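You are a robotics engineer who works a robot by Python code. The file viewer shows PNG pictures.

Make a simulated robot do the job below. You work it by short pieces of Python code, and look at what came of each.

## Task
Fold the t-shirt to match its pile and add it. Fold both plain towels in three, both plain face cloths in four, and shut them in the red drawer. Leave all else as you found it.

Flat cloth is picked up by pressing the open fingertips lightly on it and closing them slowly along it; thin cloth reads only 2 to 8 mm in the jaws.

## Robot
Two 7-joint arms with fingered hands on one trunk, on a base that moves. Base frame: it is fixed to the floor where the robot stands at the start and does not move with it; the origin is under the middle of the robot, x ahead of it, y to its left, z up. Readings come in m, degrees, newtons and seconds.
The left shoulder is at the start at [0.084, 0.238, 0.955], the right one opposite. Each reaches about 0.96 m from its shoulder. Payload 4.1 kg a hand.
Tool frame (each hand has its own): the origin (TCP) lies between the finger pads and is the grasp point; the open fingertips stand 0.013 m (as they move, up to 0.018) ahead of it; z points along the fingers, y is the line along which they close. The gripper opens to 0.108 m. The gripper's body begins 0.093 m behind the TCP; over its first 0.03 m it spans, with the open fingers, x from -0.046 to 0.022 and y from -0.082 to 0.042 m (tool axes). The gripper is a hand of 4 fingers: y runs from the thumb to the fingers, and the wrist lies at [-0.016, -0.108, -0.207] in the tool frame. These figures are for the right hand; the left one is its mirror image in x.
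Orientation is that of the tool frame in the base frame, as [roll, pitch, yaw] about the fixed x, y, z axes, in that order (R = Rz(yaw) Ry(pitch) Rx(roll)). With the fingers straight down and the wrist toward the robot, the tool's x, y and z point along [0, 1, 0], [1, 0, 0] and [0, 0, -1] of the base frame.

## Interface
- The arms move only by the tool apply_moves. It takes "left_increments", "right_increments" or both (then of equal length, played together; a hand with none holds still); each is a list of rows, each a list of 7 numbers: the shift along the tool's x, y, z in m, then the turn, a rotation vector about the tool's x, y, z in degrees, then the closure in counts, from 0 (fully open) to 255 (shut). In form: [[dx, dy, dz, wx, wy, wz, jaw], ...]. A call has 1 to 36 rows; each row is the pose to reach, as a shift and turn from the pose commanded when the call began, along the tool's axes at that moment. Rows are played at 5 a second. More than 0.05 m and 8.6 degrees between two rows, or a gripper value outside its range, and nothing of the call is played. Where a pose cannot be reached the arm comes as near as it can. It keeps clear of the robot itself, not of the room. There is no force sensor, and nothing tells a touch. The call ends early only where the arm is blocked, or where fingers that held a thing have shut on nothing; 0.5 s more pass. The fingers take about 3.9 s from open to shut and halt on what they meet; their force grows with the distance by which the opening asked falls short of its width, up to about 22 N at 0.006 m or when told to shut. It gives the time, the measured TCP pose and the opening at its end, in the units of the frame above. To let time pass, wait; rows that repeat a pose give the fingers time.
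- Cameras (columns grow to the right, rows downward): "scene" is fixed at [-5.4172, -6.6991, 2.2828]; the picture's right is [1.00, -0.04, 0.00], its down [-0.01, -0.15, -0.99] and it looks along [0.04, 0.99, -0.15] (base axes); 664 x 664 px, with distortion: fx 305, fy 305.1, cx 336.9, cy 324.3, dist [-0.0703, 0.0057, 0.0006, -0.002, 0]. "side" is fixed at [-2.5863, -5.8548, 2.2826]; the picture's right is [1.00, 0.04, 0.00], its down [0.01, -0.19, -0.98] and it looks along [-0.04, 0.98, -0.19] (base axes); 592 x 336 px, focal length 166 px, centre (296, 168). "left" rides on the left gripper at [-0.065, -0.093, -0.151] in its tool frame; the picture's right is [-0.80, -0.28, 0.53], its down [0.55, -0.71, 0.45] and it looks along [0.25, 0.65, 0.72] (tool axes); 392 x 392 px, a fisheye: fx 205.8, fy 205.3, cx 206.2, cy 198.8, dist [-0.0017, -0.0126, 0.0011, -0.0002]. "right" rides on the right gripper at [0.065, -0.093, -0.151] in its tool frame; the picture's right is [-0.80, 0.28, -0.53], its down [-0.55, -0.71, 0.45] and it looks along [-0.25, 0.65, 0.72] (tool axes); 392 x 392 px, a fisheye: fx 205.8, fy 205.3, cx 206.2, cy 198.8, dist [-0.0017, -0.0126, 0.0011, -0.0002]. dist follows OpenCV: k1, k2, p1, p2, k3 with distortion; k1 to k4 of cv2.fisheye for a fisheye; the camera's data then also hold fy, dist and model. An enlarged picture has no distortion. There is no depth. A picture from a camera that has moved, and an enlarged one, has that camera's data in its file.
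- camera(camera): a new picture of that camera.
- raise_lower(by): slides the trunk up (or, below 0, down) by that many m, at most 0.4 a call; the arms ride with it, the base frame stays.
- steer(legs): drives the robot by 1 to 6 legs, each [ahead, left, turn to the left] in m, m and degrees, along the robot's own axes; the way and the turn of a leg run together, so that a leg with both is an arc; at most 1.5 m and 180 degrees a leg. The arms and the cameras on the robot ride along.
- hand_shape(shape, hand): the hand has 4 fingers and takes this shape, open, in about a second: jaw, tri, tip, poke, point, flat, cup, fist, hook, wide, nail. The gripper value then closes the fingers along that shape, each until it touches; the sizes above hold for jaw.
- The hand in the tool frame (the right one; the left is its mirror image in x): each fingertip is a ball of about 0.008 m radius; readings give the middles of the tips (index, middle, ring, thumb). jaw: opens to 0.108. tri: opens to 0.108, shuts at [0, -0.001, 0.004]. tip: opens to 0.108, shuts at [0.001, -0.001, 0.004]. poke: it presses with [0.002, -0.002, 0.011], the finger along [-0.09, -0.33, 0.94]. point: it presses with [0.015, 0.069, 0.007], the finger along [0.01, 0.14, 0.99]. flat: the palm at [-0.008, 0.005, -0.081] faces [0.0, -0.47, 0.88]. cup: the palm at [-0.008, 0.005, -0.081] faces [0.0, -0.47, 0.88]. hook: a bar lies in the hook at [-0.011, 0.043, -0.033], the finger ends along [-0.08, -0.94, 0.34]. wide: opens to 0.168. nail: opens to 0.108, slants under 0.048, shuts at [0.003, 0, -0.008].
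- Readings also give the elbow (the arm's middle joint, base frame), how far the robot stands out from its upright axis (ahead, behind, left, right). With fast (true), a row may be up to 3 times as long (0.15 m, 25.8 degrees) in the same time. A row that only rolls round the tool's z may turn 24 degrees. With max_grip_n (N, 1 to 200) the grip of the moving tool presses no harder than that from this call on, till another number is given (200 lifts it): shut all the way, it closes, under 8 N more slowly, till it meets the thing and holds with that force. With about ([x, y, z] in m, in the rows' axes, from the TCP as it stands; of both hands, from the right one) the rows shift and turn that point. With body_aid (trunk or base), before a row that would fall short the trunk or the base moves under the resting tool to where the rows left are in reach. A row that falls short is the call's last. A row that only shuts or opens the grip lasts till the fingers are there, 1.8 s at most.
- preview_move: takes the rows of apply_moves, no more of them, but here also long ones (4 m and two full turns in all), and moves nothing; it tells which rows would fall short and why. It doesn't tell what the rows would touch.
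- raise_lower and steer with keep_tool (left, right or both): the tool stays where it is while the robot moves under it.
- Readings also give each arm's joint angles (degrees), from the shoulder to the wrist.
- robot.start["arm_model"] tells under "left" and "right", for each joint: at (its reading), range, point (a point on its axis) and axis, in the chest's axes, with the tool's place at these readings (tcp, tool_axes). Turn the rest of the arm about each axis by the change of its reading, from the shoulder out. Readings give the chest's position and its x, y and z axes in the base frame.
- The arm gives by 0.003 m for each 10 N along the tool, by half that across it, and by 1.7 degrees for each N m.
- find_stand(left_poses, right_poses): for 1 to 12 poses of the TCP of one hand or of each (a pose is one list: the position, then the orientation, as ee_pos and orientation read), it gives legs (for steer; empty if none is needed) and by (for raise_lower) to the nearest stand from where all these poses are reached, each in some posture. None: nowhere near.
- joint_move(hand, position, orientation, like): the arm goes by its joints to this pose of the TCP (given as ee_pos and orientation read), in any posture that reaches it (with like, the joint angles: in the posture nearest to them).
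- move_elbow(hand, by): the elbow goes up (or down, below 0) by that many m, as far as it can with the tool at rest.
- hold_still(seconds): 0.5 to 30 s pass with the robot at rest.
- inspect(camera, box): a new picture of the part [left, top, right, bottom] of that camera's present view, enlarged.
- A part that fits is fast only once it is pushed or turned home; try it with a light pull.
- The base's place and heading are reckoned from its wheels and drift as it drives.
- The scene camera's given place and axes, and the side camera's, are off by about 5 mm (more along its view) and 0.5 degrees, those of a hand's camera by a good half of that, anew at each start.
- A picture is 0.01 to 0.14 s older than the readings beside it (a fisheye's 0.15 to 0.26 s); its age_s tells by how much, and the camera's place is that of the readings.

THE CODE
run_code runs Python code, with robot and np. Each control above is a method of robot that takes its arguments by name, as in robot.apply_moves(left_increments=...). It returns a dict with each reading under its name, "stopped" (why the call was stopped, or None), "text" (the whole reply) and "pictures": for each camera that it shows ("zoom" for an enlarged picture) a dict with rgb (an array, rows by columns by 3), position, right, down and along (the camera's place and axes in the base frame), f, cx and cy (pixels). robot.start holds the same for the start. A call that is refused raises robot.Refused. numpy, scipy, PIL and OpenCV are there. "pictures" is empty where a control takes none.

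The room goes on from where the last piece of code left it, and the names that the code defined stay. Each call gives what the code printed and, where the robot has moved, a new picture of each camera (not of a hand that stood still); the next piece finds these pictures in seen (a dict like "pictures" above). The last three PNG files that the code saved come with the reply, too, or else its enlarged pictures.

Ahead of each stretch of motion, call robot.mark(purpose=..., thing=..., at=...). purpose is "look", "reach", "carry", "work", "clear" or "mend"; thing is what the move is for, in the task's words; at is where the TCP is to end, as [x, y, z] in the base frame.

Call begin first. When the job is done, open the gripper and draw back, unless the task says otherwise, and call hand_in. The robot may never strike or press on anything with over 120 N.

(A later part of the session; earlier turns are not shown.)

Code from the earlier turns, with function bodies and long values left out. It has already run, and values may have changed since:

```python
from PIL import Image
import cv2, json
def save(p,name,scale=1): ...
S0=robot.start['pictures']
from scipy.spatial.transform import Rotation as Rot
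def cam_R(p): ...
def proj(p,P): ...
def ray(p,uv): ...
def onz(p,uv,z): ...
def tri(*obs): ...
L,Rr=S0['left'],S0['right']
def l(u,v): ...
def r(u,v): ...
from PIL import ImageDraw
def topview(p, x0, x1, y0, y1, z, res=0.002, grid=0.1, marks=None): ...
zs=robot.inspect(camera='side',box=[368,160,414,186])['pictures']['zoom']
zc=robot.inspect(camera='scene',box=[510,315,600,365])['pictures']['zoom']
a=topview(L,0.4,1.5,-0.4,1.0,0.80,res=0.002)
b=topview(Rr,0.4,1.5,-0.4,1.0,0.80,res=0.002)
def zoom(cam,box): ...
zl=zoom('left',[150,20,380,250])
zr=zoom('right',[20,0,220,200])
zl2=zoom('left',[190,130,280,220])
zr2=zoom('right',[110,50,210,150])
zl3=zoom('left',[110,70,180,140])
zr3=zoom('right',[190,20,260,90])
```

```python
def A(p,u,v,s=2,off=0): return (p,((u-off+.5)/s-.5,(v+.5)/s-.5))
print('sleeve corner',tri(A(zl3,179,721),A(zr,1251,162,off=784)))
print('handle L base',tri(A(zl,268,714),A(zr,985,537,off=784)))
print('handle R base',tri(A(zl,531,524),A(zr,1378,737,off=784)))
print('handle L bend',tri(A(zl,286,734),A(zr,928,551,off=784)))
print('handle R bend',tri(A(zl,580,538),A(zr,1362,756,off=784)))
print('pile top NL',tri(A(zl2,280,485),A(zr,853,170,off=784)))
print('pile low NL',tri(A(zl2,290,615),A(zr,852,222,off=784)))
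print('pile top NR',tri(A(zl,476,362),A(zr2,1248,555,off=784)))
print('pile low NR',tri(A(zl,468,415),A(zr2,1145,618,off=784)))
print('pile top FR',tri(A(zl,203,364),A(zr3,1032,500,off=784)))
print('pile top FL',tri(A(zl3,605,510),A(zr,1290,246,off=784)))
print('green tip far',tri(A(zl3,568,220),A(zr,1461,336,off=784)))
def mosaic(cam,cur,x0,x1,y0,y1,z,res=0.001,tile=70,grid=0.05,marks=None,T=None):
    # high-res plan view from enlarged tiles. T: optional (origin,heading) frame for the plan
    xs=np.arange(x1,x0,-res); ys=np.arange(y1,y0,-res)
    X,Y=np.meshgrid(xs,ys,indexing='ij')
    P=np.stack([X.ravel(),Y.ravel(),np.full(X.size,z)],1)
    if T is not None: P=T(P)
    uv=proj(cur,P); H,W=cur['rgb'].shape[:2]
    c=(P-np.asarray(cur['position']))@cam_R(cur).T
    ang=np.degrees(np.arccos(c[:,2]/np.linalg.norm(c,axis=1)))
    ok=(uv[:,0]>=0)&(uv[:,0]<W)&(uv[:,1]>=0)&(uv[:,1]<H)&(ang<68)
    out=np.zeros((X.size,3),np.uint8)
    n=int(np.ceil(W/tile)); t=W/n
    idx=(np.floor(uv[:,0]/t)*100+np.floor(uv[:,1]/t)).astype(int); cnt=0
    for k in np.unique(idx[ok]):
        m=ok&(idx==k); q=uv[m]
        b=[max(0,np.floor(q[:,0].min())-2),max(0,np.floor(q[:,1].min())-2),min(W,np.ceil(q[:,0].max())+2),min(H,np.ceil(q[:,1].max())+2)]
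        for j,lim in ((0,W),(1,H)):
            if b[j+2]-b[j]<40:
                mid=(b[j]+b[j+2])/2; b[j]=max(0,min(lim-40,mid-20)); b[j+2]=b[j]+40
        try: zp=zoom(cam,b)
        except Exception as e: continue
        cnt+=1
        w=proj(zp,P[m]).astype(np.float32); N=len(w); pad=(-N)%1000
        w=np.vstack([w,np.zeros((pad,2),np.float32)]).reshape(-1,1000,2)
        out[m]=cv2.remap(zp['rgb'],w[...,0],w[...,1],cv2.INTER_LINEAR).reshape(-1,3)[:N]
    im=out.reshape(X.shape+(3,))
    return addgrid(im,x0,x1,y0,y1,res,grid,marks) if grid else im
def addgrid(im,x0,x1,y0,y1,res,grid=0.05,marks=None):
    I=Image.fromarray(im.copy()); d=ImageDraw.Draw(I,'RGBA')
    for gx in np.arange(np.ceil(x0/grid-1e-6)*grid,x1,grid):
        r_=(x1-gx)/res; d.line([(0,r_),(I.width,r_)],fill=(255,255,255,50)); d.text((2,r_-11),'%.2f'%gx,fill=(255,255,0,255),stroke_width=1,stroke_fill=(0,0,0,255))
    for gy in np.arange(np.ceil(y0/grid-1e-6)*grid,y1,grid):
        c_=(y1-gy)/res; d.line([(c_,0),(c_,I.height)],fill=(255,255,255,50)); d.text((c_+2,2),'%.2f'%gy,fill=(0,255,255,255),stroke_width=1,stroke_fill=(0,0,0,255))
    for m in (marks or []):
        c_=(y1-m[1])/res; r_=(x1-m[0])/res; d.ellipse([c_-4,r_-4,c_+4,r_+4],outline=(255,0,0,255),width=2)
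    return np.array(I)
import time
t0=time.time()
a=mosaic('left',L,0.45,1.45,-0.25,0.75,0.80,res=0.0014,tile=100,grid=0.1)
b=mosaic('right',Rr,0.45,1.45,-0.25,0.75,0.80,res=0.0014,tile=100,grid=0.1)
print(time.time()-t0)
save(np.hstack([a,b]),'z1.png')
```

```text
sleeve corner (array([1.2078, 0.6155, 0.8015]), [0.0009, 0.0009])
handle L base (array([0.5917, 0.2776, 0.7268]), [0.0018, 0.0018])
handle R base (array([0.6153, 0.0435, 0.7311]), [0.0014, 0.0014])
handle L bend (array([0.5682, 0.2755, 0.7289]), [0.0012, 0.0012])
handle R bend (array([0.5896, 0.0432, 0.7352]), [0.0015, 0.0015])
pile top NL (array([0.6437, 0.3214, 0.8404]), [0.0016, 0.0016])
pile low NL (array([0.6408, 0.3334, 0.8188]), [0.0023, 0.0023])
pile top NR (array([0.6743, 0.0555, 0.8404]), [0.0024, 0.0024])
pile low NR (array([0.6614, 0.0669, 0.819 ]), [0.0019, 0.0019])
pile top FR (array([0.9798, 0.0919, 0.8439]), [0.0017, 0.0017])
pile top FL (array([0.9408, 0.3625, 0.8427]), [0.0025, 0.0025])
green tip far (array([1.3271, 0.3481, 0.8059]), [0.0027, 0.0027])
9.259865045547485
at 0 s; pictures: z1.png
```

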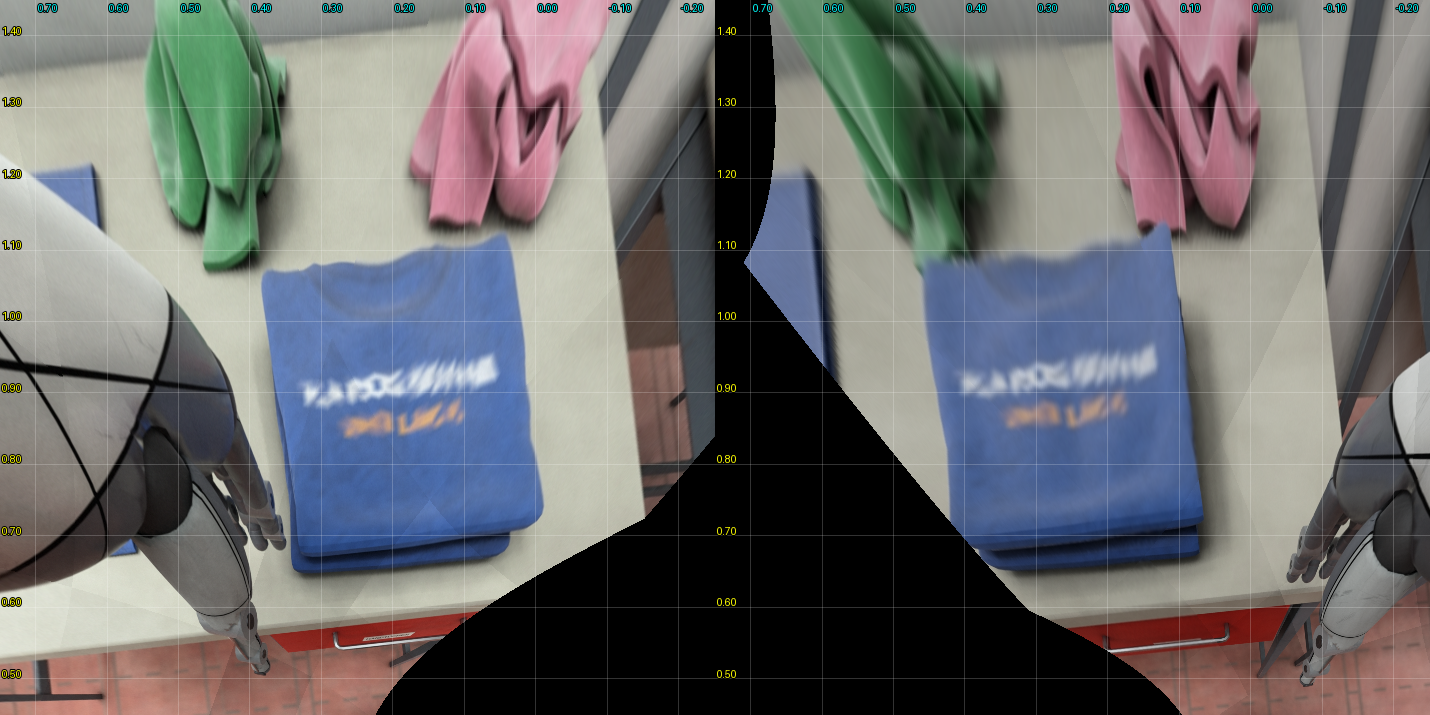

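```python
zs1=zoom('side',[358,160,418,205]); zc1=zoom('scene',[515,325,590,385])
save(zs1,'z1.png',2); save(zc1,'z2.png',1.6)
print(onz(Rr,(42,330),0.25),onz(Rr,(90,345),0.25),onz(Rr,(110,385),0.25),onz(L,(385,315),0.25),onz(L,(368,355),0.25))
AM=robot.start['arm_model']
def fk(side,q,full=False):
    m=AM[side]; R=np.eye(3); t=np.zeros(3); pts=[]; axs=[]
    for i in range(7):
        a=np.array(m['axis'][i]); a/=np.linalg.norm(a); p=np.array(m['point'][i])
        pts.append(R@p+t); axs.append(R@a)
        Ri=Rot.from_rotvec(a*np.radians(q[i]-m['at'][i])).as_matrix()
        t=t+R@(p-Ri@p); R=R@Ri
    T=np.array(m['tool_axes']).T
    if full: return R@np.array(m['tcp'])+t,R@T,np.array(pts),np.array(axs)
    return R@np.array(m['tcp'])+t,R@T
for s in ('left','right'):
    p,R_,pts,axs=fk(s,AM[s]['at'],True)
    print(s,p,np.linalg.norm(np.diff(pts,axis=0),axis=1), R_.T@(pts[5]-p), R_.T@(pts[6]-p), R_.T@axs[6])
```

```text
[0.2833 0.0979 0.25  ] [ 0.3278 -0.0638  0.25  ] [ 0.2097 -0.1748  0.25  ] [0.3027 0.1294 0.25  ] [0.2033 0.2369 0.25  ]
left [ 0.5667  0.3515 -0.0797] [0.0735 0.1149 0.2699 0.1102 0.2338 0.055 ] [ 0.0163 -0.1082 -0.207 ] [ 0.0162 -0.0751 -0.1631] [-0.     -0.6018 -0.7986]
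right [ 0.5527 -0.0549 -0.1127] [0.0736 0.1148 0.2699 0.1103 0.2338 0.055 ] [-0.0162 -0.1082 -0.207 ] [-0.0162 -0.0751 -0.163 ] [0.     0.6018 0.7987]
at 0 s; pictures: z1.png, z2.png
```

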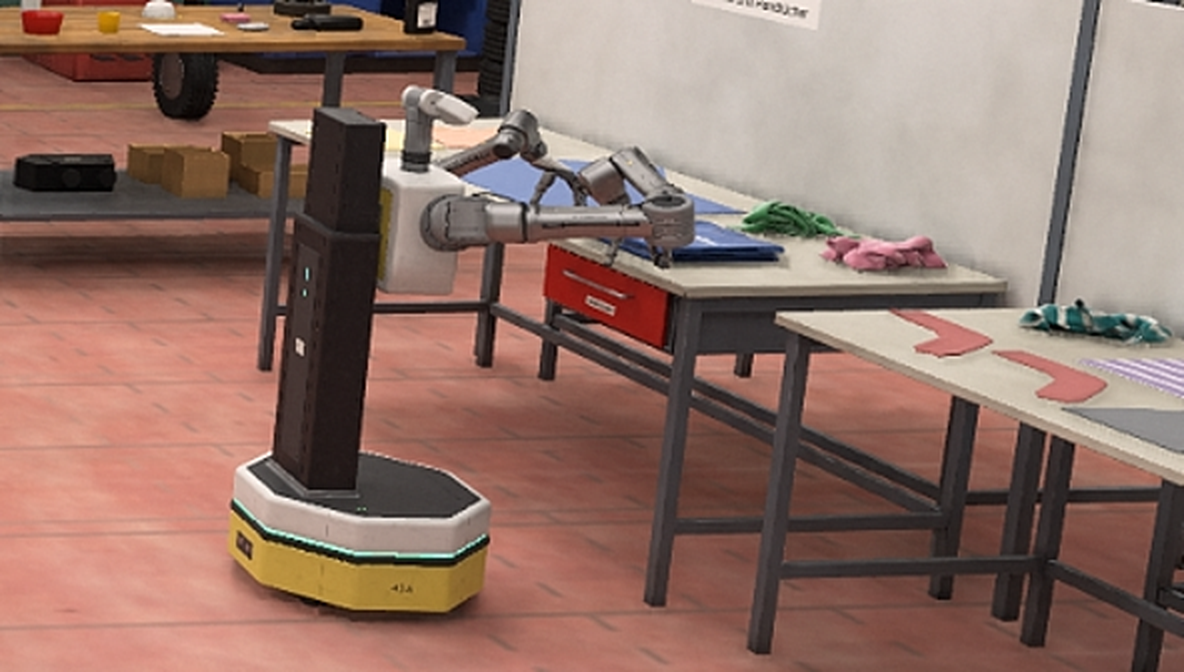

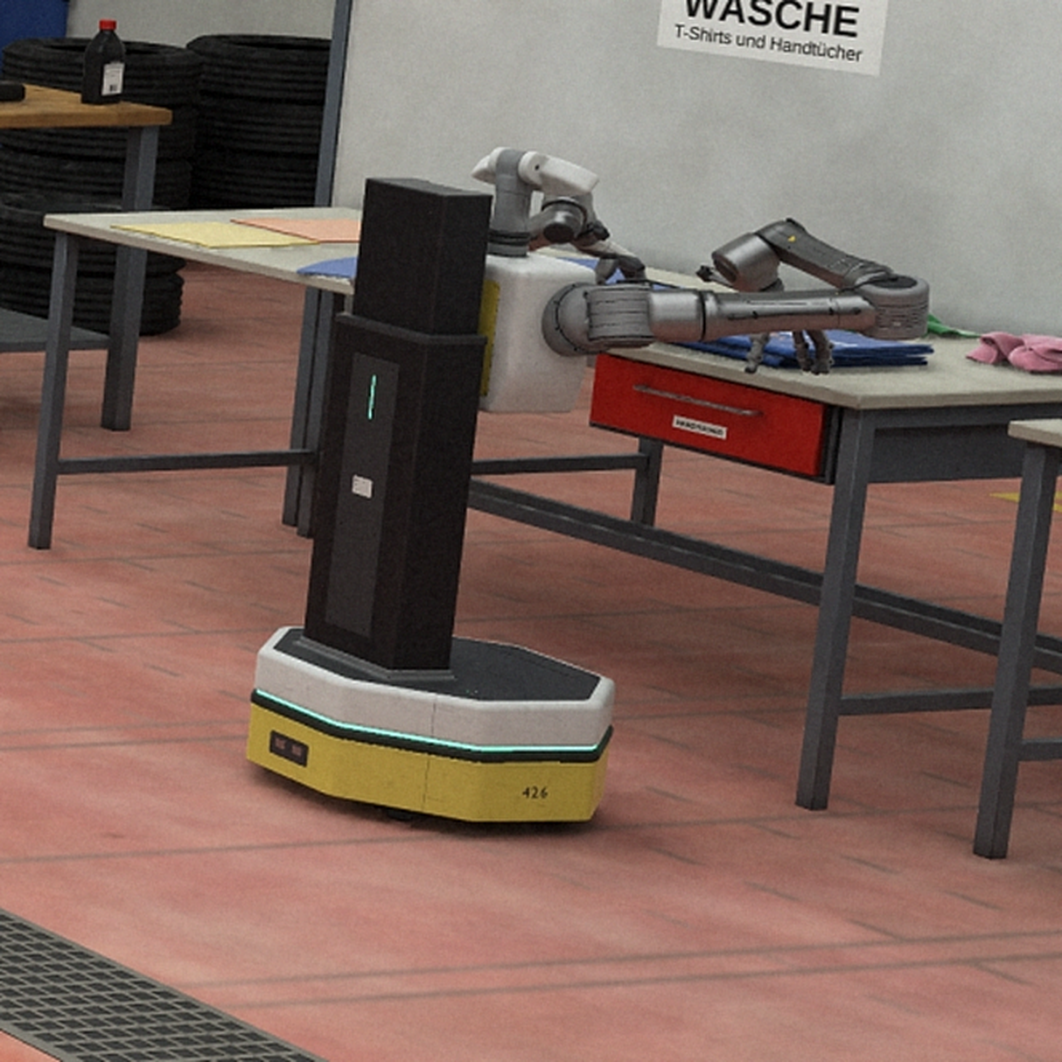

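```python
ST=dict(robot.start)
def upd(r,show=False):
    global ST
    for k,v in r.items():
        if k not in('pictures','text'): ST[k]=v
    if r.get('stopped'): print('STOPPED:',r['stopped'])
    if show: print(r['text'])
    return r
robot.mark(purpose='reach',thing='t-shirt',at=[0.80,1.25,1.12])
r=upd(robot.raise_lower(by=0.26),True)
```

```text
time: 3.6
left_ee_pos: [0.5743, 0.354, 1.1229]
left_orientation: [-179.8, 0.1, 90.0]
left_finger_gap: 0.1076
left_shape: jaw
left_fingertips: [[-0.0089, 0.061, 0.0041], [0.0097, 0.0614, 0.0037], [0.0282, 0.0612, 0.0], [0.0072, -0.0611, 0.0027]]
left_joint angles: [38.6, 66.1, -9.7, 130.3, 63.1, -100.8, 50.8]
left_elbow: [0.267, 0.563, 1.126]
right_ee_pos: [0.56, -0.0527, 1.0915]
right_orientation: [-179.8, 0.1, 90.0]
right_finger_gap: 0.1079
right_shape: jaw
right_fingertips: [[0.0093, 0.0606, 0.0036], [-0.0101, 0.0619, 0.0038], [-0.0279, 0.0614, 0.0], [-0.0067, -0.0606, 0.0018]]
right_joint angles: [86.7, 48.3, -60.2, 113.2, -116.0, 94.3, -100.6]
right_elbow: [0.434, -0.401, 1.278]
trunk travel left (down, up): [-0.717, 0.223]
robot x, y, heading: [-0.0017, -0.0007, 0.2]
stands out: [0.66, 0.29, 0.65, 0.47]
chest position: [0.0051, 0.0013, 1.2099]
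chest axes: [[1.0, 0.0, -0.0042], [0.0, 1.0, -0.0011], [0.0042, 0.0011, 1.0]]
at 4 s; pictures: scene, right, left, side
```

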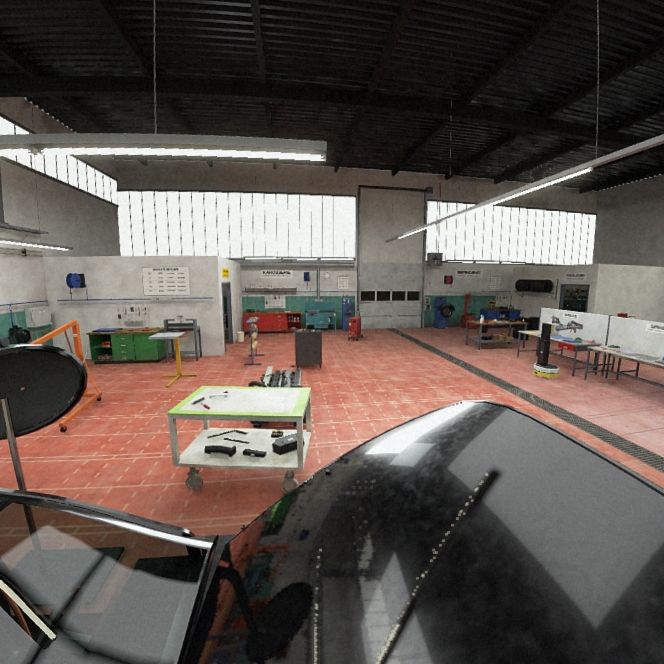

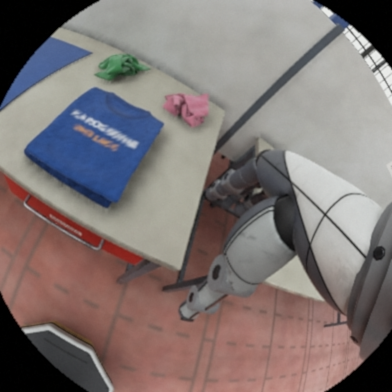

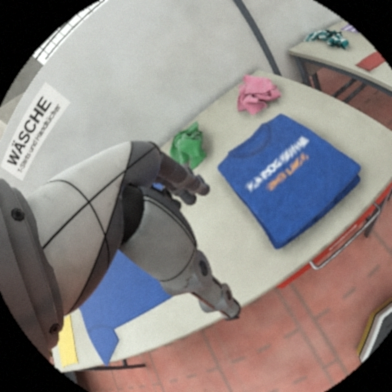

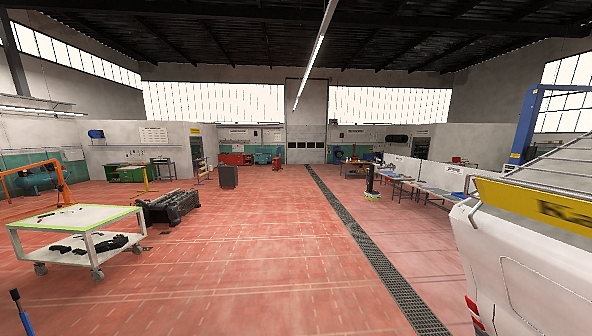

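```python
S1=dict(seen)
a=mosaic('left',S1['left'],0.45,1.45,-0.25,0.75,0.80,res=0.0014,tile=100,grid=0.1)
b=mosaic('right',S1['right'],0.45,1.45,-0.25,0.75,0.80,res=0.0014,tile=100,grid=0.1)
save(np.hstack([a,b]),'z1.png')
c=mosaic('left',S1['left'],0.58,1.05,0.0,0.45,0.843,res=0.0007,tile=70,grid=0.05)
d=mosaic('right',S1['right'],0.58,1.05,0.0,0.45,0.843,res=0.0007,tile=70,grid=0.05)
save(np.hstack([c,d]),'z2.png')
zs1=zoom('side',[368,160,414,186]); 
save(np.vstack([topview(zs1,0.4,1.5,-0.3,2.1,0.80,res=0.002),cv2.resize(zs1['rgb'],(1200,681),interpolation=cv2.INTER_CUBIC)[:,:topview(zs1,0.4,1.5,-0.3,2.1,0.80,res=0.002).shape[1]]]) if topview(zs1,0.4,1.5,-0.3,2.1,0.80,res=0.002).shape[1]==1200 else zs1['rgb'],'z3.png')
```

```text
at 4 s; pictures: z1.png, z2.png, z3.png
```

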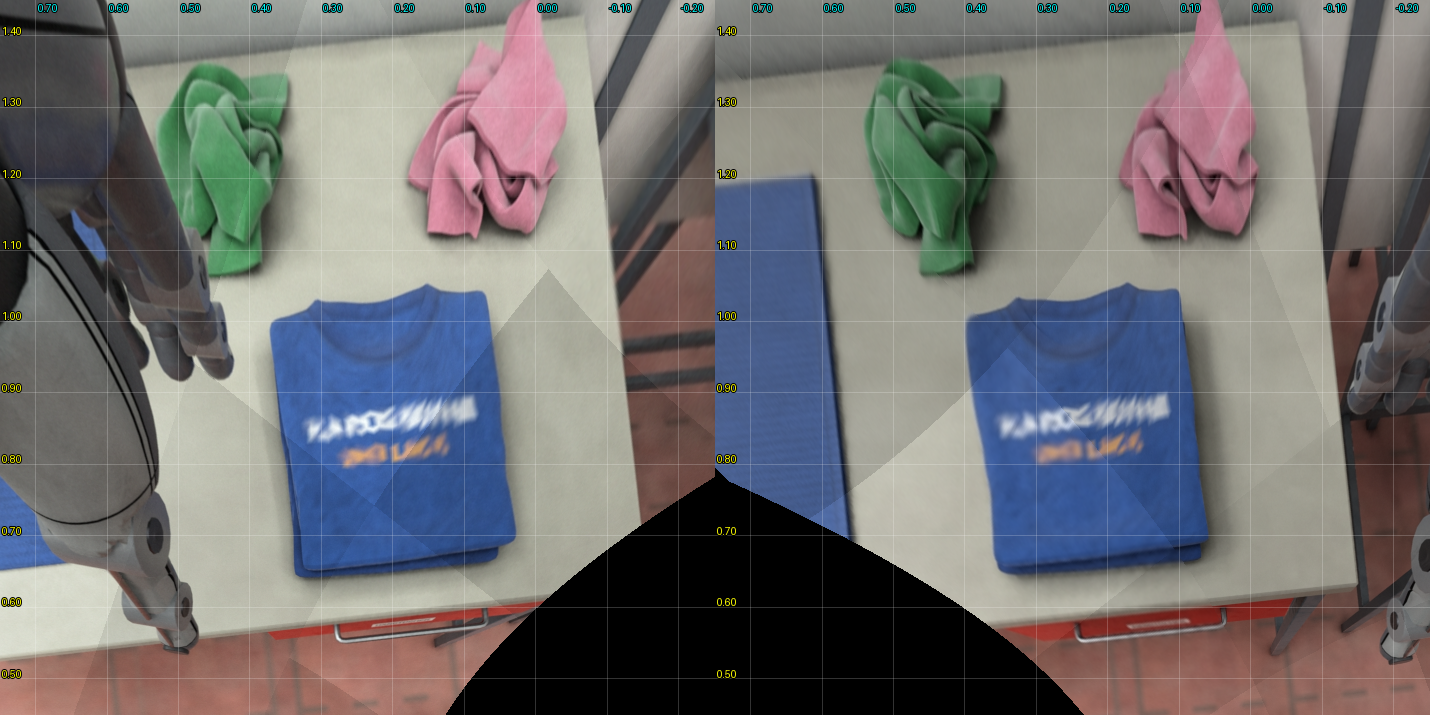

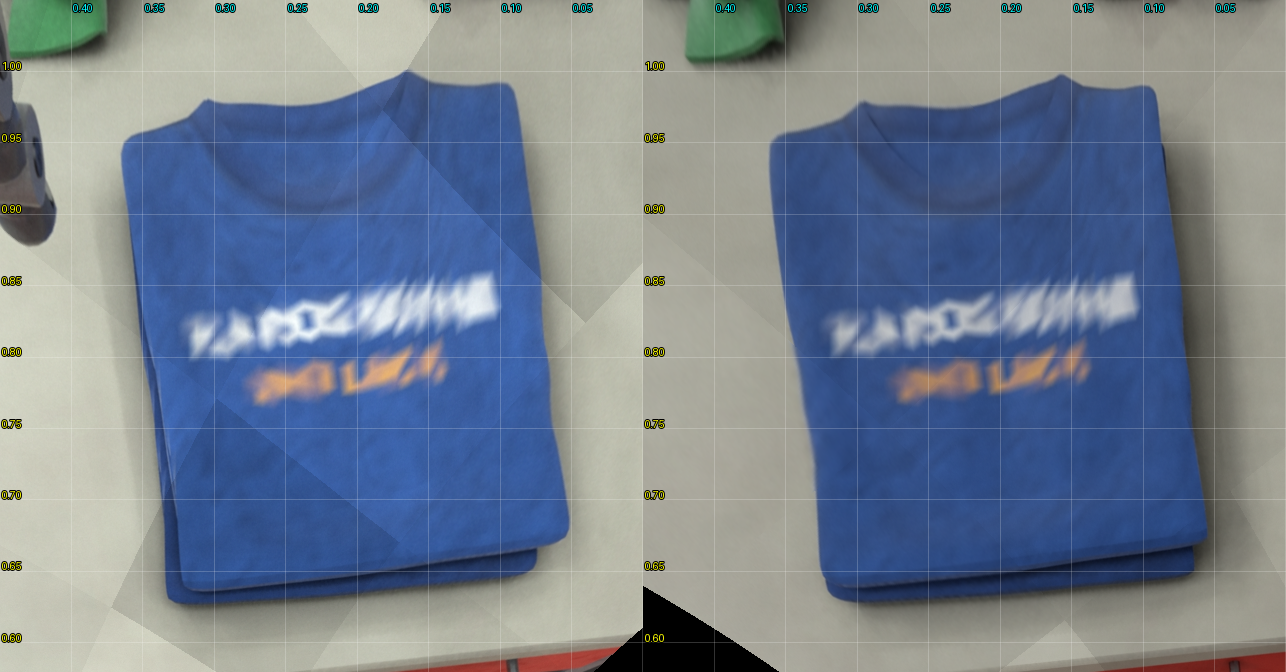

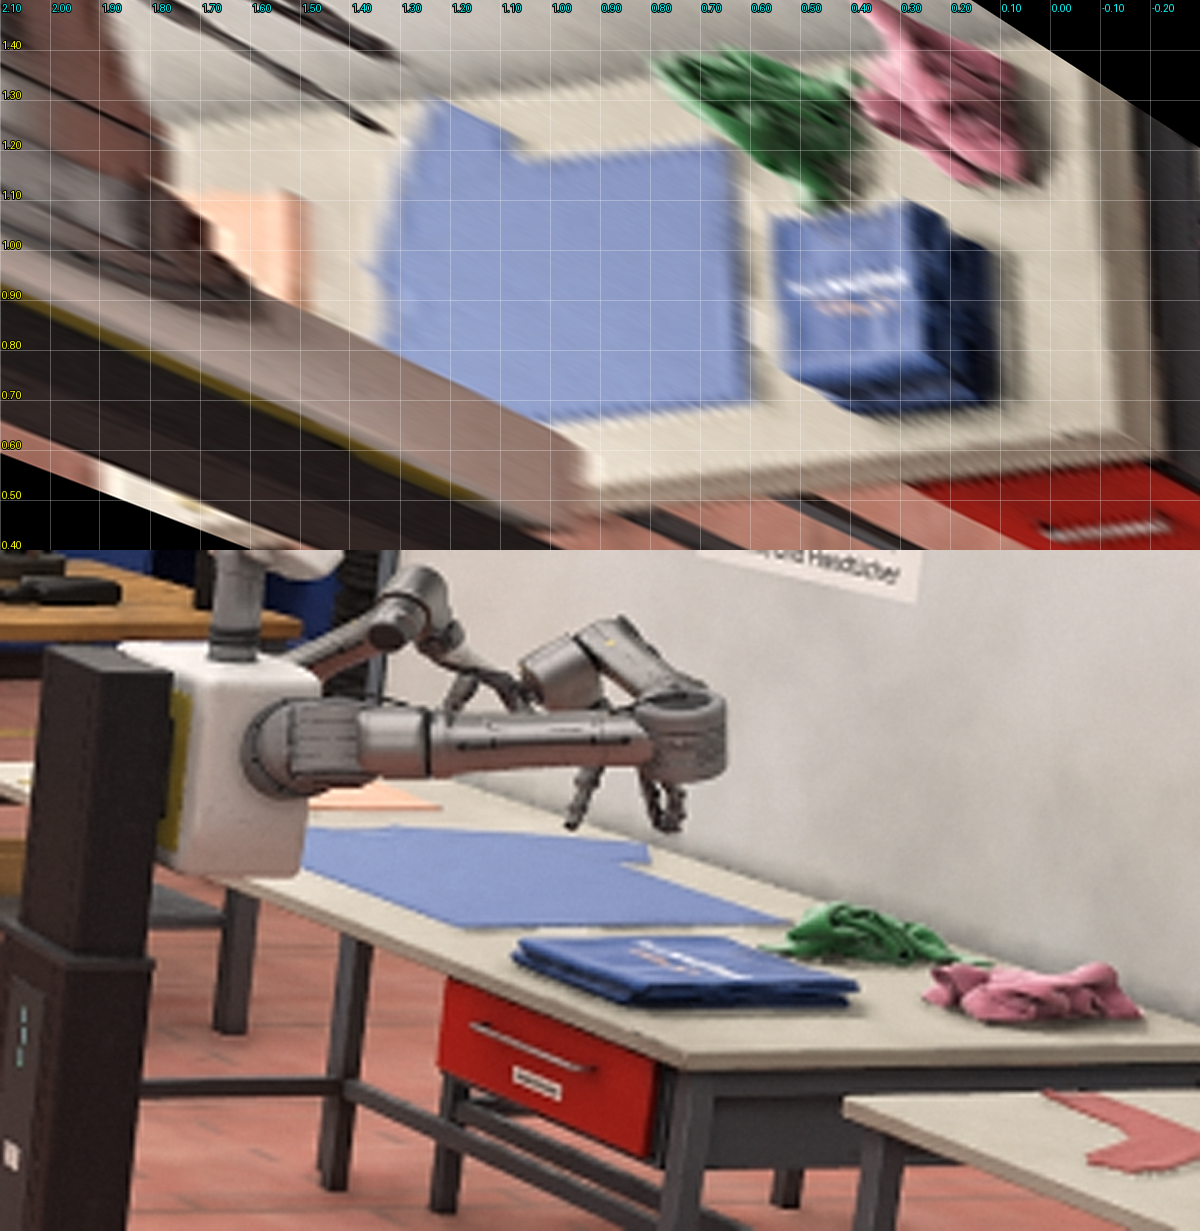

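```python
TH=np.radians(5.8); EU=np.array([np.cos(TH),np.sin(TH),0]); EV=np.array([-np.sin(TH),np.cos(TH),0]); EZ=np.array([0,0,1.])
O=np.array([0.632,-0.150,0.0])   # front right corner of the table top
RT=np.stack([EU,EV,EZ],1)
def W(p): return np.asarray(p,float)@RT.T+O      # table (u,v,z) -> base frame
def Tb(p): return (np.asarray(p,float)-O)@RT
def base_uv():
    x,y,h=ST['robot x, y, heading']; q=Tb([x,y,0]); return q[0],q[1],h-np.degrees(TH)
def leg_to(u,v,dh=0):
    x,y,h=ST['robot x, y, heading']; g=W([u,v,0]); h=np.radians(h); a=TH+np.radians(dh)-h
    d=np.array([[np.cos(h),np.sin(h)],[-np.sin(h),np.cos(h)]])@(g[:2]-[x,y])
    if abs(a)>1e-6:
        V=np.array([[np.sin(a),-(1-np.cos(a))],[1-np.cos(a),np.sin(a)]])/a; d=np.linalg.solve(V,d)
    return [float(d[0]),float(d[1]),float(np.degrees(a))]
print(Tb([1.2078,0.6155,0.8]),Tb([1.28,1.2,0.8]),base_uv())
leg=leg_to(-0.20,1.02); print(leg,W([-0.2,1.02,0]))
r=upd(robot.steer(legs=[leg]),True); print(base_uv())
```

```text
[0.6502 0.7034 0.8   ] [0.7811 1.2776 0.8   ] (np.float64(-0.6153682000153892), np.float64(0.21257506535297116), np.float64(-5.6))
[0.37557926049786666, 0.8270807876124471, 5.6] [0.3299 0.8446 0.    ]
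time: 9.1
left_ee_pos: [0.8945, 1.238, 1.1246]
left_orientation: [-179.8, 0.1, 93.8]
left_finger_gap: 0.1076
left_shape: jaw
left_fingertips: [[-0.0089, 0.061, 0.0041], [0.0097, 0.0614, 0.0037], [0.0282, 0.0612, 0.0], [0.0072, -0.0611, 0.0027]]
left_joint angles: [38.8, 66.1, -9.7, 130.3, 63.2, -100.9, 50.9]
left_elbow: [0.576, 1.427, 1.127]
right_ee_pos: [0.907, 0.8315, 1.0925]
right_orientation: [-179.9, 0.1, 93.7]
right_finger_gap: 0.1079
right_shape: jaw
right_fingertips: [[0.0093, 0.0606, 0.0036], [-0.0101, 0.0619, 0.0038], [-0.0279, 0.0614, 0.0], [-0.0067, -0.0606, 0.0018]]
right_joint angles: [86.8, 48.4, -60.2, 113.2, -115.9, 94.4, -100.6]
right_elbow: [0.804, 0.476, 1.278]
trunk travel left (down, up): [-0.717, 0.223]
robot x, y, heading: [0.3433, 0.8492, 4.0]
stands out: [0.66, 0.29, 0.65, 0.47]
chest position: [0.3498, 0.8492, 1.2099]
chest axes: [[0.9978, 0.0655, -0.0039], [-0.0656, 0.9978, -0.001], [0.0038, 0.0012, 1.0]]
(np.float64(-0.1862466084936712), np.float64(1.0232597572584419), np.float64(-1.7999999999999998))
at 9 s; pictures: scene, right, left, side
```

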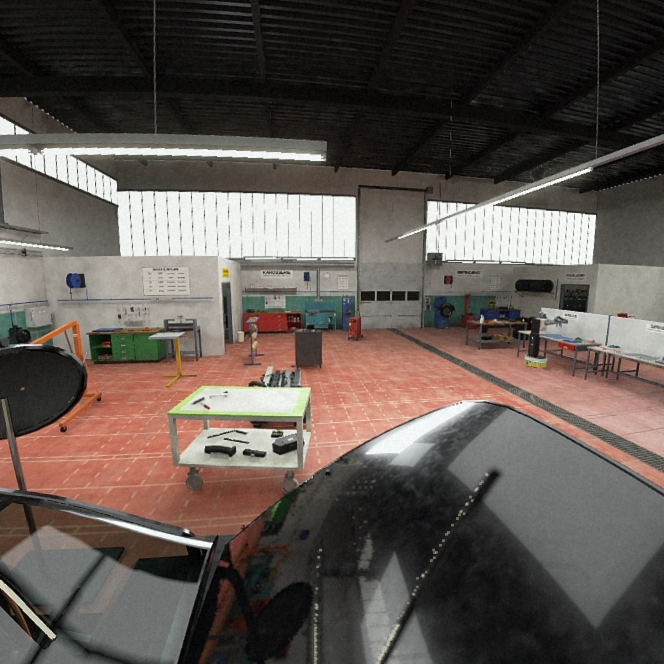

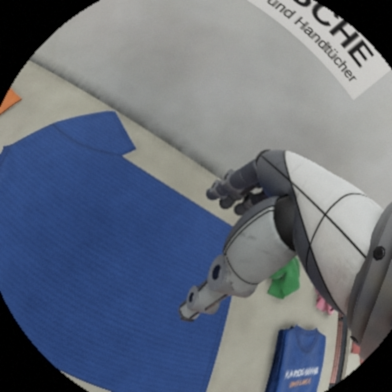

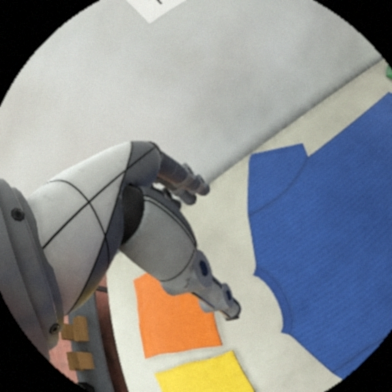

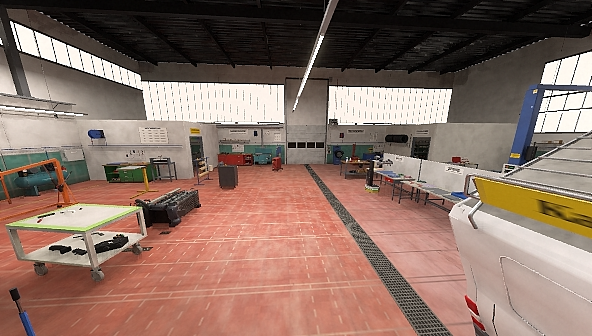

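```python
S2=dict(seen)
ZT=0.80
def plan(cam,cur,u0,u1,v0,v1,z=None,res=0.001,tile=100,grid=0.05,marks=None):
    return mosaic(cam,cur,u0,u1,v0,v1,ZT if z is None else z,res=res,tile=tile,grid=grid,marks=marks,T=W)
a=plan('left',S2['left'],-0.05,0.88,0.55,2.1,res=0.00125)
b=plan('right',S2['right'],-0.05,0.88,0.0,1.55,res=0.00125)
save(a,'z1.png'); save(b,'z2.png')
```

```text
at 9 s; pictures: z1.png, z2.png
```

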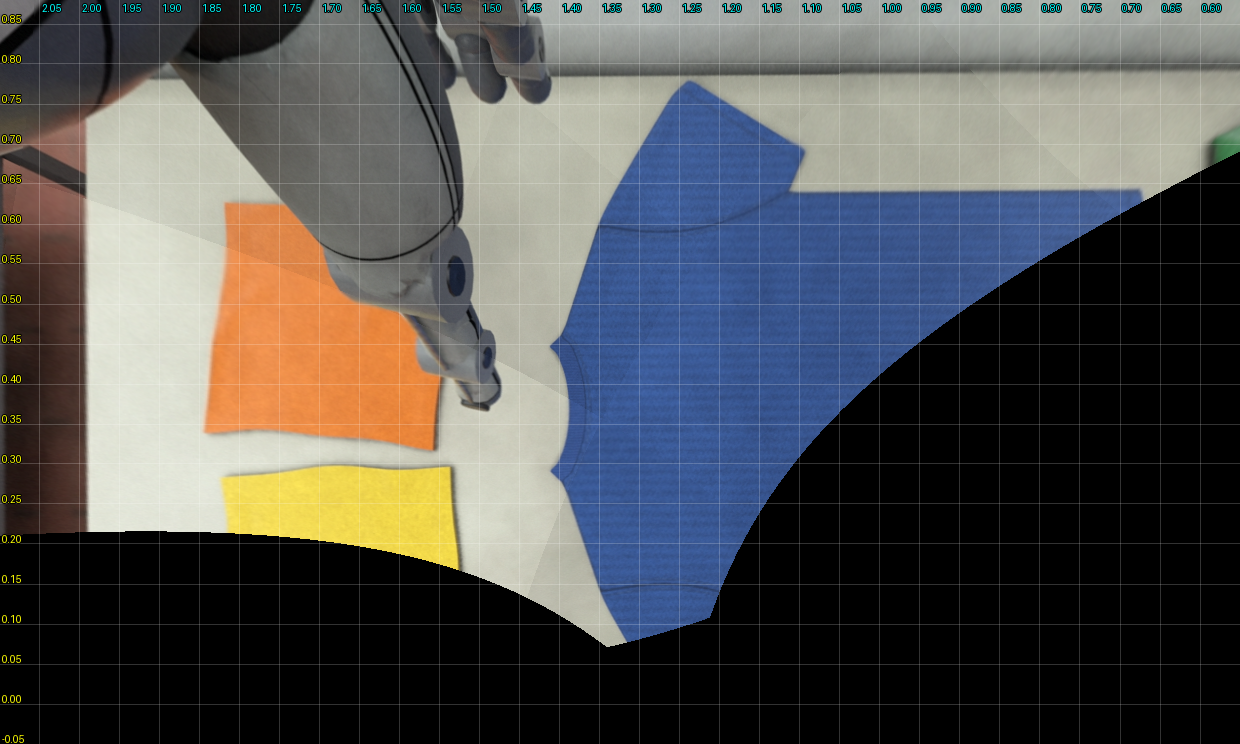

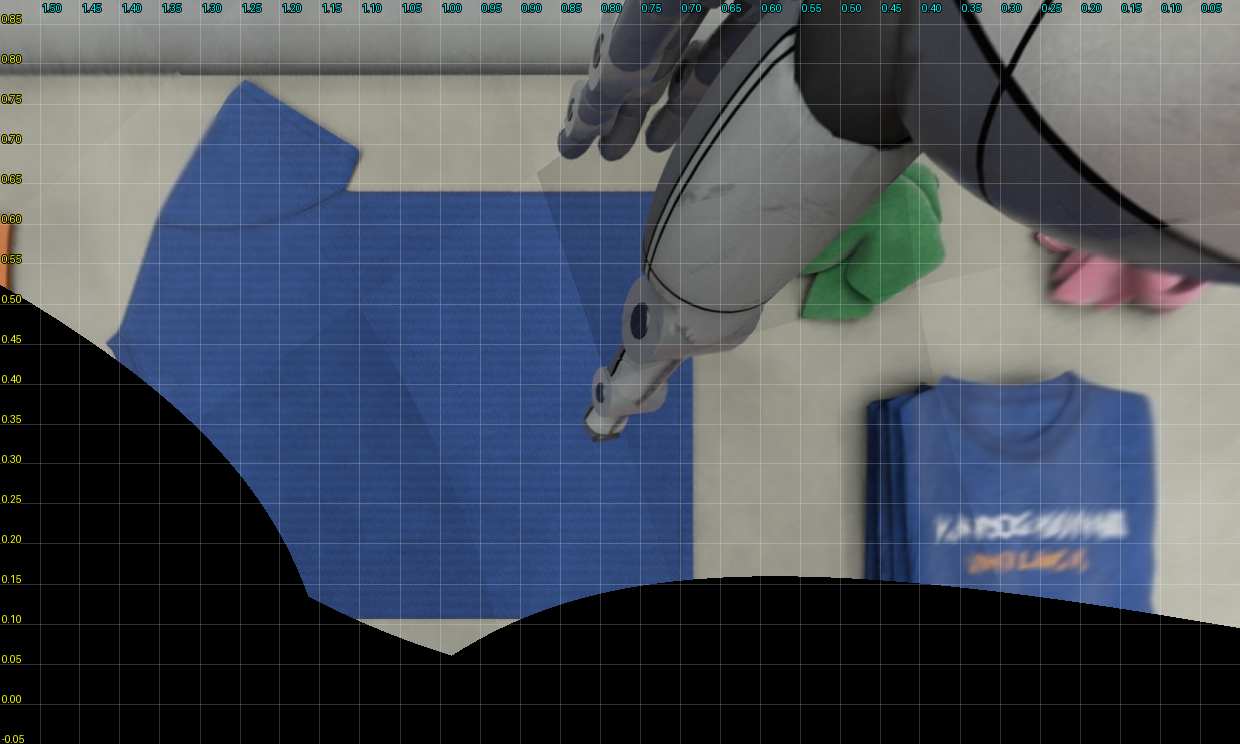

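```python
zl=zoom('left',[90,0,200,60]); zr=zoom('right',[240,0,380,110])
save(np.hstack([zl['rgb'],zr['rgb']]),'z1.png',2)
# tool orientation in table frame: yaw (0 = fingers' side away from robot), tilt (+ = fingertips swing toward fingers' side), roll about closing line
R0=np.array([[0,1,0],[1,0,0],[0,0,-1.]]).T
def ori(yaw=0,tilt=0,roll=0):
    return Rot.from_euler('z',yaw,degrees=True).as_matrix()@Rot.from_euler('y',-tilt,degrees=True).as_matrix()@Rot.from_euler('x',roll,degrees=True).as_matrix()@R0
def rpy(Rb): return Rot.from_matrix(Rb).as_euler('xyz',degrees=True)
def pose6(p,Rt): return [float(x) for x in np.r_[W(p),rpy(RT@Rt)]]
def meas(side):
    return Tb(ST[side+'_ee_pos']), RT.T@Rot.from_euler('xyz',ST[side+'_orientation'],degrees=True).as_matrix()
print(meas('left'),meas('right'))
print(ori(0,30)[:,2])
r=robot.find_stand(left_poses=[pose6([0.715,1.21,0.815],ori(-30)),pose6([0.51,1.21,1.0],ori(0,15)),pose6([0.30,1.21,0.83],ori(0,30))],
                   right_poses=[pose6([0.615,0.71,0.815],ori(0)),pose6([0.51,0.71,0.9],ori(0,15)),pose6([0.42,0.71,0.83],ori(0,30))])
print(r['text'])
```

```text
(array([0.4014, 1.3544, 1.1246]), array([[ 0.0349,  0.9994, -0.0035],
       [ 0.9994, -0.0349, -0.0016],
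       [-0.0017, -0.0035, -1.    ]])) (array([0.3728, 0.9487, 1.0925]), array([[ 0.0366,  0.9993, -0.0018],
       [ 0.9993, -0.0366, -0.0017],
       [-0.0017, -0.0017, -1.    ]]))
[ 0.5    0.    -0.866]
legs: [[0.15, 0.0, 0.0]]
by: 0.0
at 9 s; pictures: scene, side, z1.png
```

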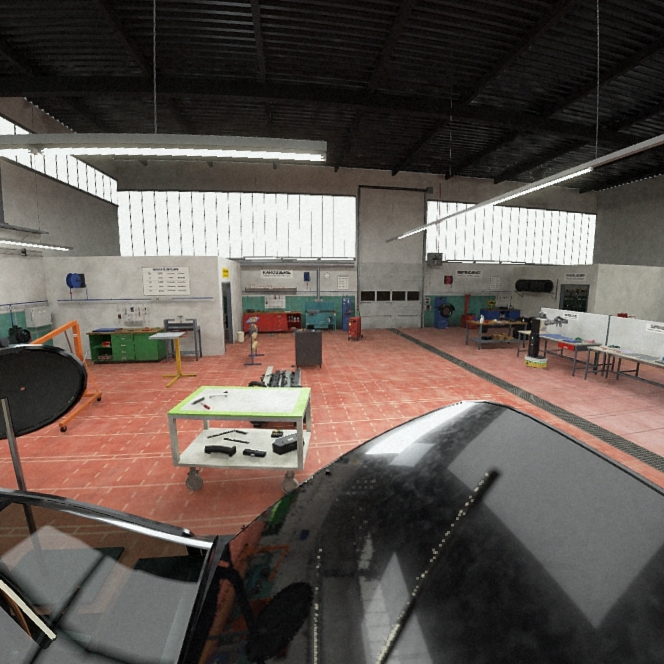

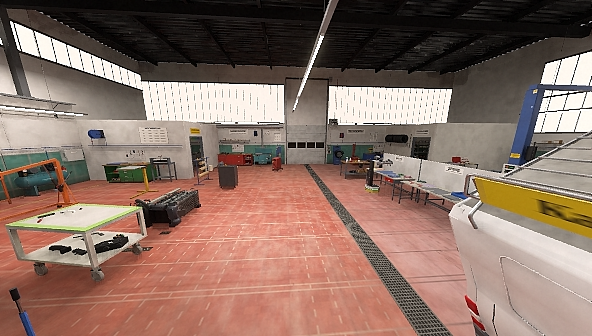

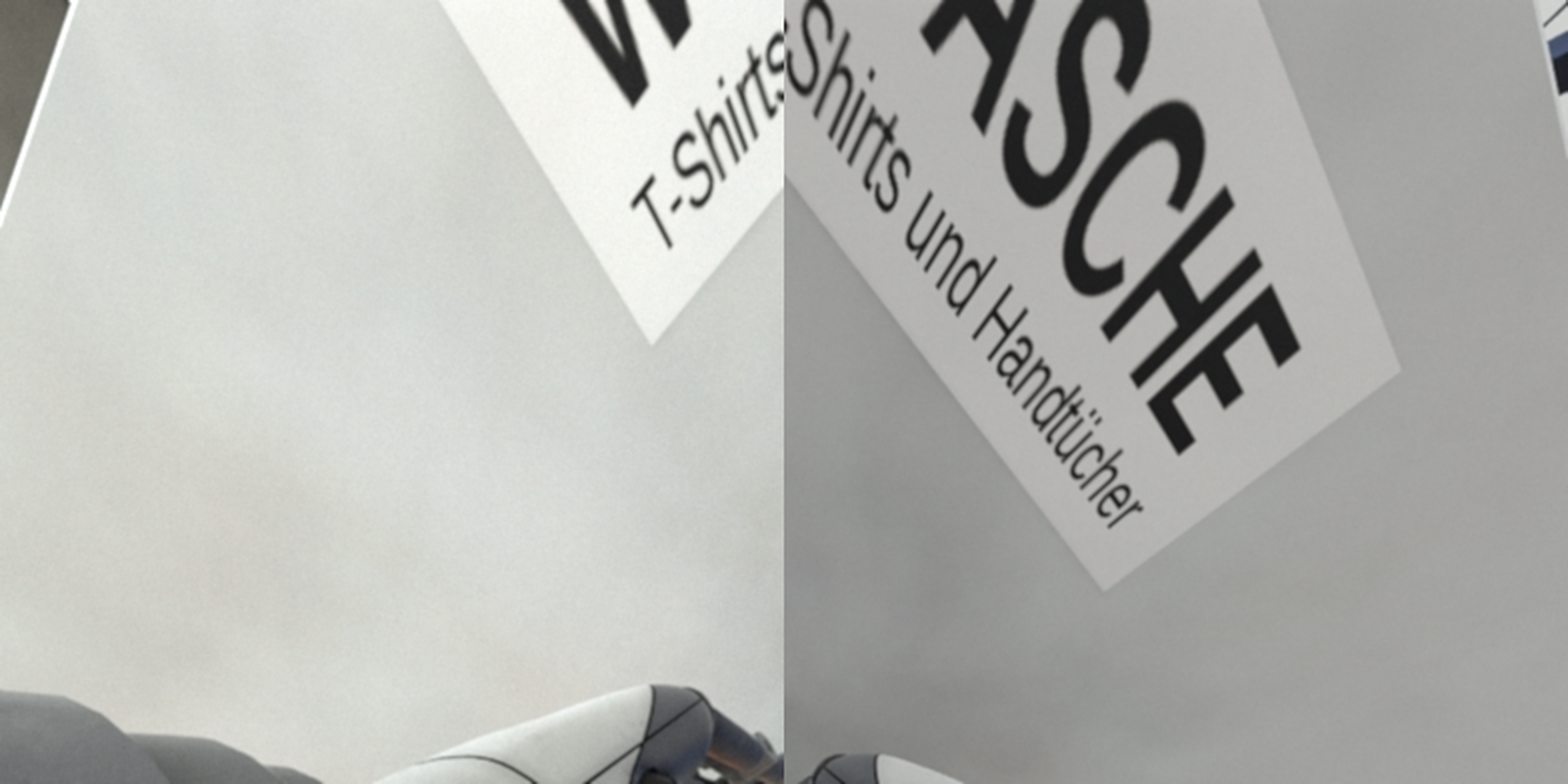

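```python
X,e=tri(A(zl,725,88),A(zr,871,72,off=784)); print('wall',Tb(X),e)
from scipy.optimize import least_squares
def chest_T():
    C=np.array(ST['chest axes']).T  # guess; checked below
    return np.array(ST['chest position']),C
cp,C=chest_T()
for s in ('left','right'):
    p,R_=fk(s,ST[s+'_joint angles']); print(s,cp+C@p,cp+C.T@p,ST[s+'_ee_pos'])
```

```text
wall [0.7954 1.1193 1.3319] [0.0007, 0.0007]
left [0.8914 1.2368 1.1275] [0.9381 1.1628 1.1326] [0.8945, 1.238, 1.1246]
right [0.9039 0.83   1.0949] [0.8975 0.7579 1.099 ] [0.907, 0.8315, 1.0925]
at 9 s; pictures: none, as the robot has not moved
```

```python
def ik(side,p,Rt,stand=None,q0=None,margin=4):
    # p,Rt in table frame; stand=(u,v,dh,chest_z)
    if stand is None:
        cp,C=chest_T(); pc=C.T@(W(p)-cp); Rc=C.T@RT@Rt
    else:
        Rz=Rot.from_euler('z',stand[2],degrees=True).as_matrix()
        pc=Rz.T@(np.asarray(p)-[stand[0],stand[1],stand[3]])-[0.008,0,-0.002]; Rc=Rz.T@Rt
    rg=np.array(AM[side]['range']); lo=rg[:,0]+margin; hi=rg[:,1]-margin; lo[3]=12
    q0=np.clip(ST[side+'_joint angles'] if q0 is None else q0,lo+.1,hi-.1)
    def f(q):
        a,B=fk(side,q); return np.r_[(a-pc)*10,Rot.from_matrix(B@Rc.T).as_rotvec()*2,(q-q0)*2e-5]
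    s=least_squares(f,q0,bounds=(lo,hi),max_nfev=60,x_scale=50)
    e=f(s.x); return s.x,np.linalg.norm(e[:3])/10,np.degrees(np.linalg.norm(e[3:6])/2)
def chk(side,poses,stand=None):
    q=None
    for p,Rt in poses:
        q,e,a=ik(side,p,Rt,stand,q); el=fk(side,q,True)[2][3]
        print('  ',side,np.round(p,3),'err %.3f %.1f'%(e,a),np.round(q),'elbow',np.round(el,2))
PL=[([0.70,1.19,0.815],ori(-30)),([0.51,1.19,1.0],ori(-10,15)),([0.32,1.19,0.83],ori(0,30))]
PR=[([0.60,0.71,0.815],ori(0)),([0.51,0.71,0.9],ori(0,15)),([0.42,0.71,0.83],ori(0,30))]
for st in [(-0.12,0.98,0,1.21),(-0.08,0.98,0,1.21),(-0.12,0.98,0,1.14)]:
    print(st); chk('left',PL,st); chk('right',PR,st)
zs=zoom('side',[365,150,400,200]); zc=zoom('scene',[515,310,570,375])
save(zs,'z1.png',2); save(zc,'z2.png',1.5)
```

```text
(-0.12, 0.98, 0, 1.21)
   left [0.7   1.19  0.815] err 0.000 0.0 [ 53.  32. -45.  64.  57. -53.   2.] elbow [ 0.4   0.37 -0.17]
   left [0.51 1.19 1.  ] err 0.000 0.0 [ 30.  39. -25. 129.  22. -87.  41.] elbow [ 0.28  0.45 -0.24]
   left [0.32 1.19 0.83] err 0.000 0.0 [ -8.  45. -51. 133. -44. -63.  76.] elbow [ 0.03  0.49 -0.29]
   right [0.6   0.71  0.815] err 0.000 0.0 [  60.   56.  -71.   79. -127.   47. -130.] elbow [ 0.37 -0.49 -0.07]
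   right [0.51 0.71 0.9 ] err 0.000 0.0 [  53.   71.  -62.  116. -150.   59. -106.] elbow [ 0.29 -0.56 -0.04]
   right [0.42 0.71 0.83] err 0.004 3.6 [  -9.   27.    2.  124. -160.   47. -168.] elbow [ 0.03 -0.41 -0.34]
(-0.08, 0.98, 0, 1.21)
   left [0.7   1.19  0.815] err 0.000 0.0 [ 46.  35. -43.  76.  51. -56.   8.] elbow [ 0.37  0.4  -0.19]
   left [0.51 1.19 1.  ] err 0.000 0.0 [ 25.  35. -22. 136.  20. -93.  39.] elbow [ 0.26  0.44 -0.27]
   left [0.32 1.19 0.83] err 0.000 0.0 [-20.  38. -44. 135. -47. -56.  68.] elbow [-0.05  0.45 -0.3 ]
   right [0.6   0.71  0.815] err 0.000 0.0 [  59.   60.  -73.   89. -131.   49. -123.] elbow [ 0.35 -0.51 -0.06]
   right [0.51 0.71 0.9 ] err 0.000 0.0 [  52.   74.  -63.  123. -153.   62. -101.] elbow [ 0.28 -0.57 -0.03]
   right [0.42 0.71 0.83] err 0.004 3.4 [ -16.   27.    3.  129. -160.   46. -168.] elbow [-0.01 -0.41 -0.34]
(-0.12, 0.98, 0, 1.14)
   left [0.7   1.19  0.815] err 0.000 0.0 [ 56.  36. -44.  71.  58. -59.   6.] elbow [ 0.4   0.39 -0.14]
   left [0.51 1.19 1.  ] err 0.000 0.0 [ 38.  42. -23. 131.  31. -95.  45.] elbow [ 0.32  0.46 -0.2 ]
   left [0.32 1.19 0.83] err 0.014 3.5 [ -8.  42. -48. 140. -42. -67.  68.] elbow [ 0.04  0.48 -0.3 ]
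   right [0.6   0.71  0.815] err 0.000 0.0 [  63.   60.  -67.   84. -122.   54. -133.] elbow [ 0.36 -0.5  -0.04]
   right [0.51 0.71 0.9 ] err 0.000 0.0 [  59.   75.  -60.  118. -141.   61. -110.] elbow [ 0.29 -0.56  0.  ]
   right [0.42 0.71 0.83] err 0.002 1.6 [  -5.   25.    7.  133. -160.   61. -168.] elbow [ 0.07 -0.41 -0.35]
at 9 s; pictures: z1.png, z2.png
```

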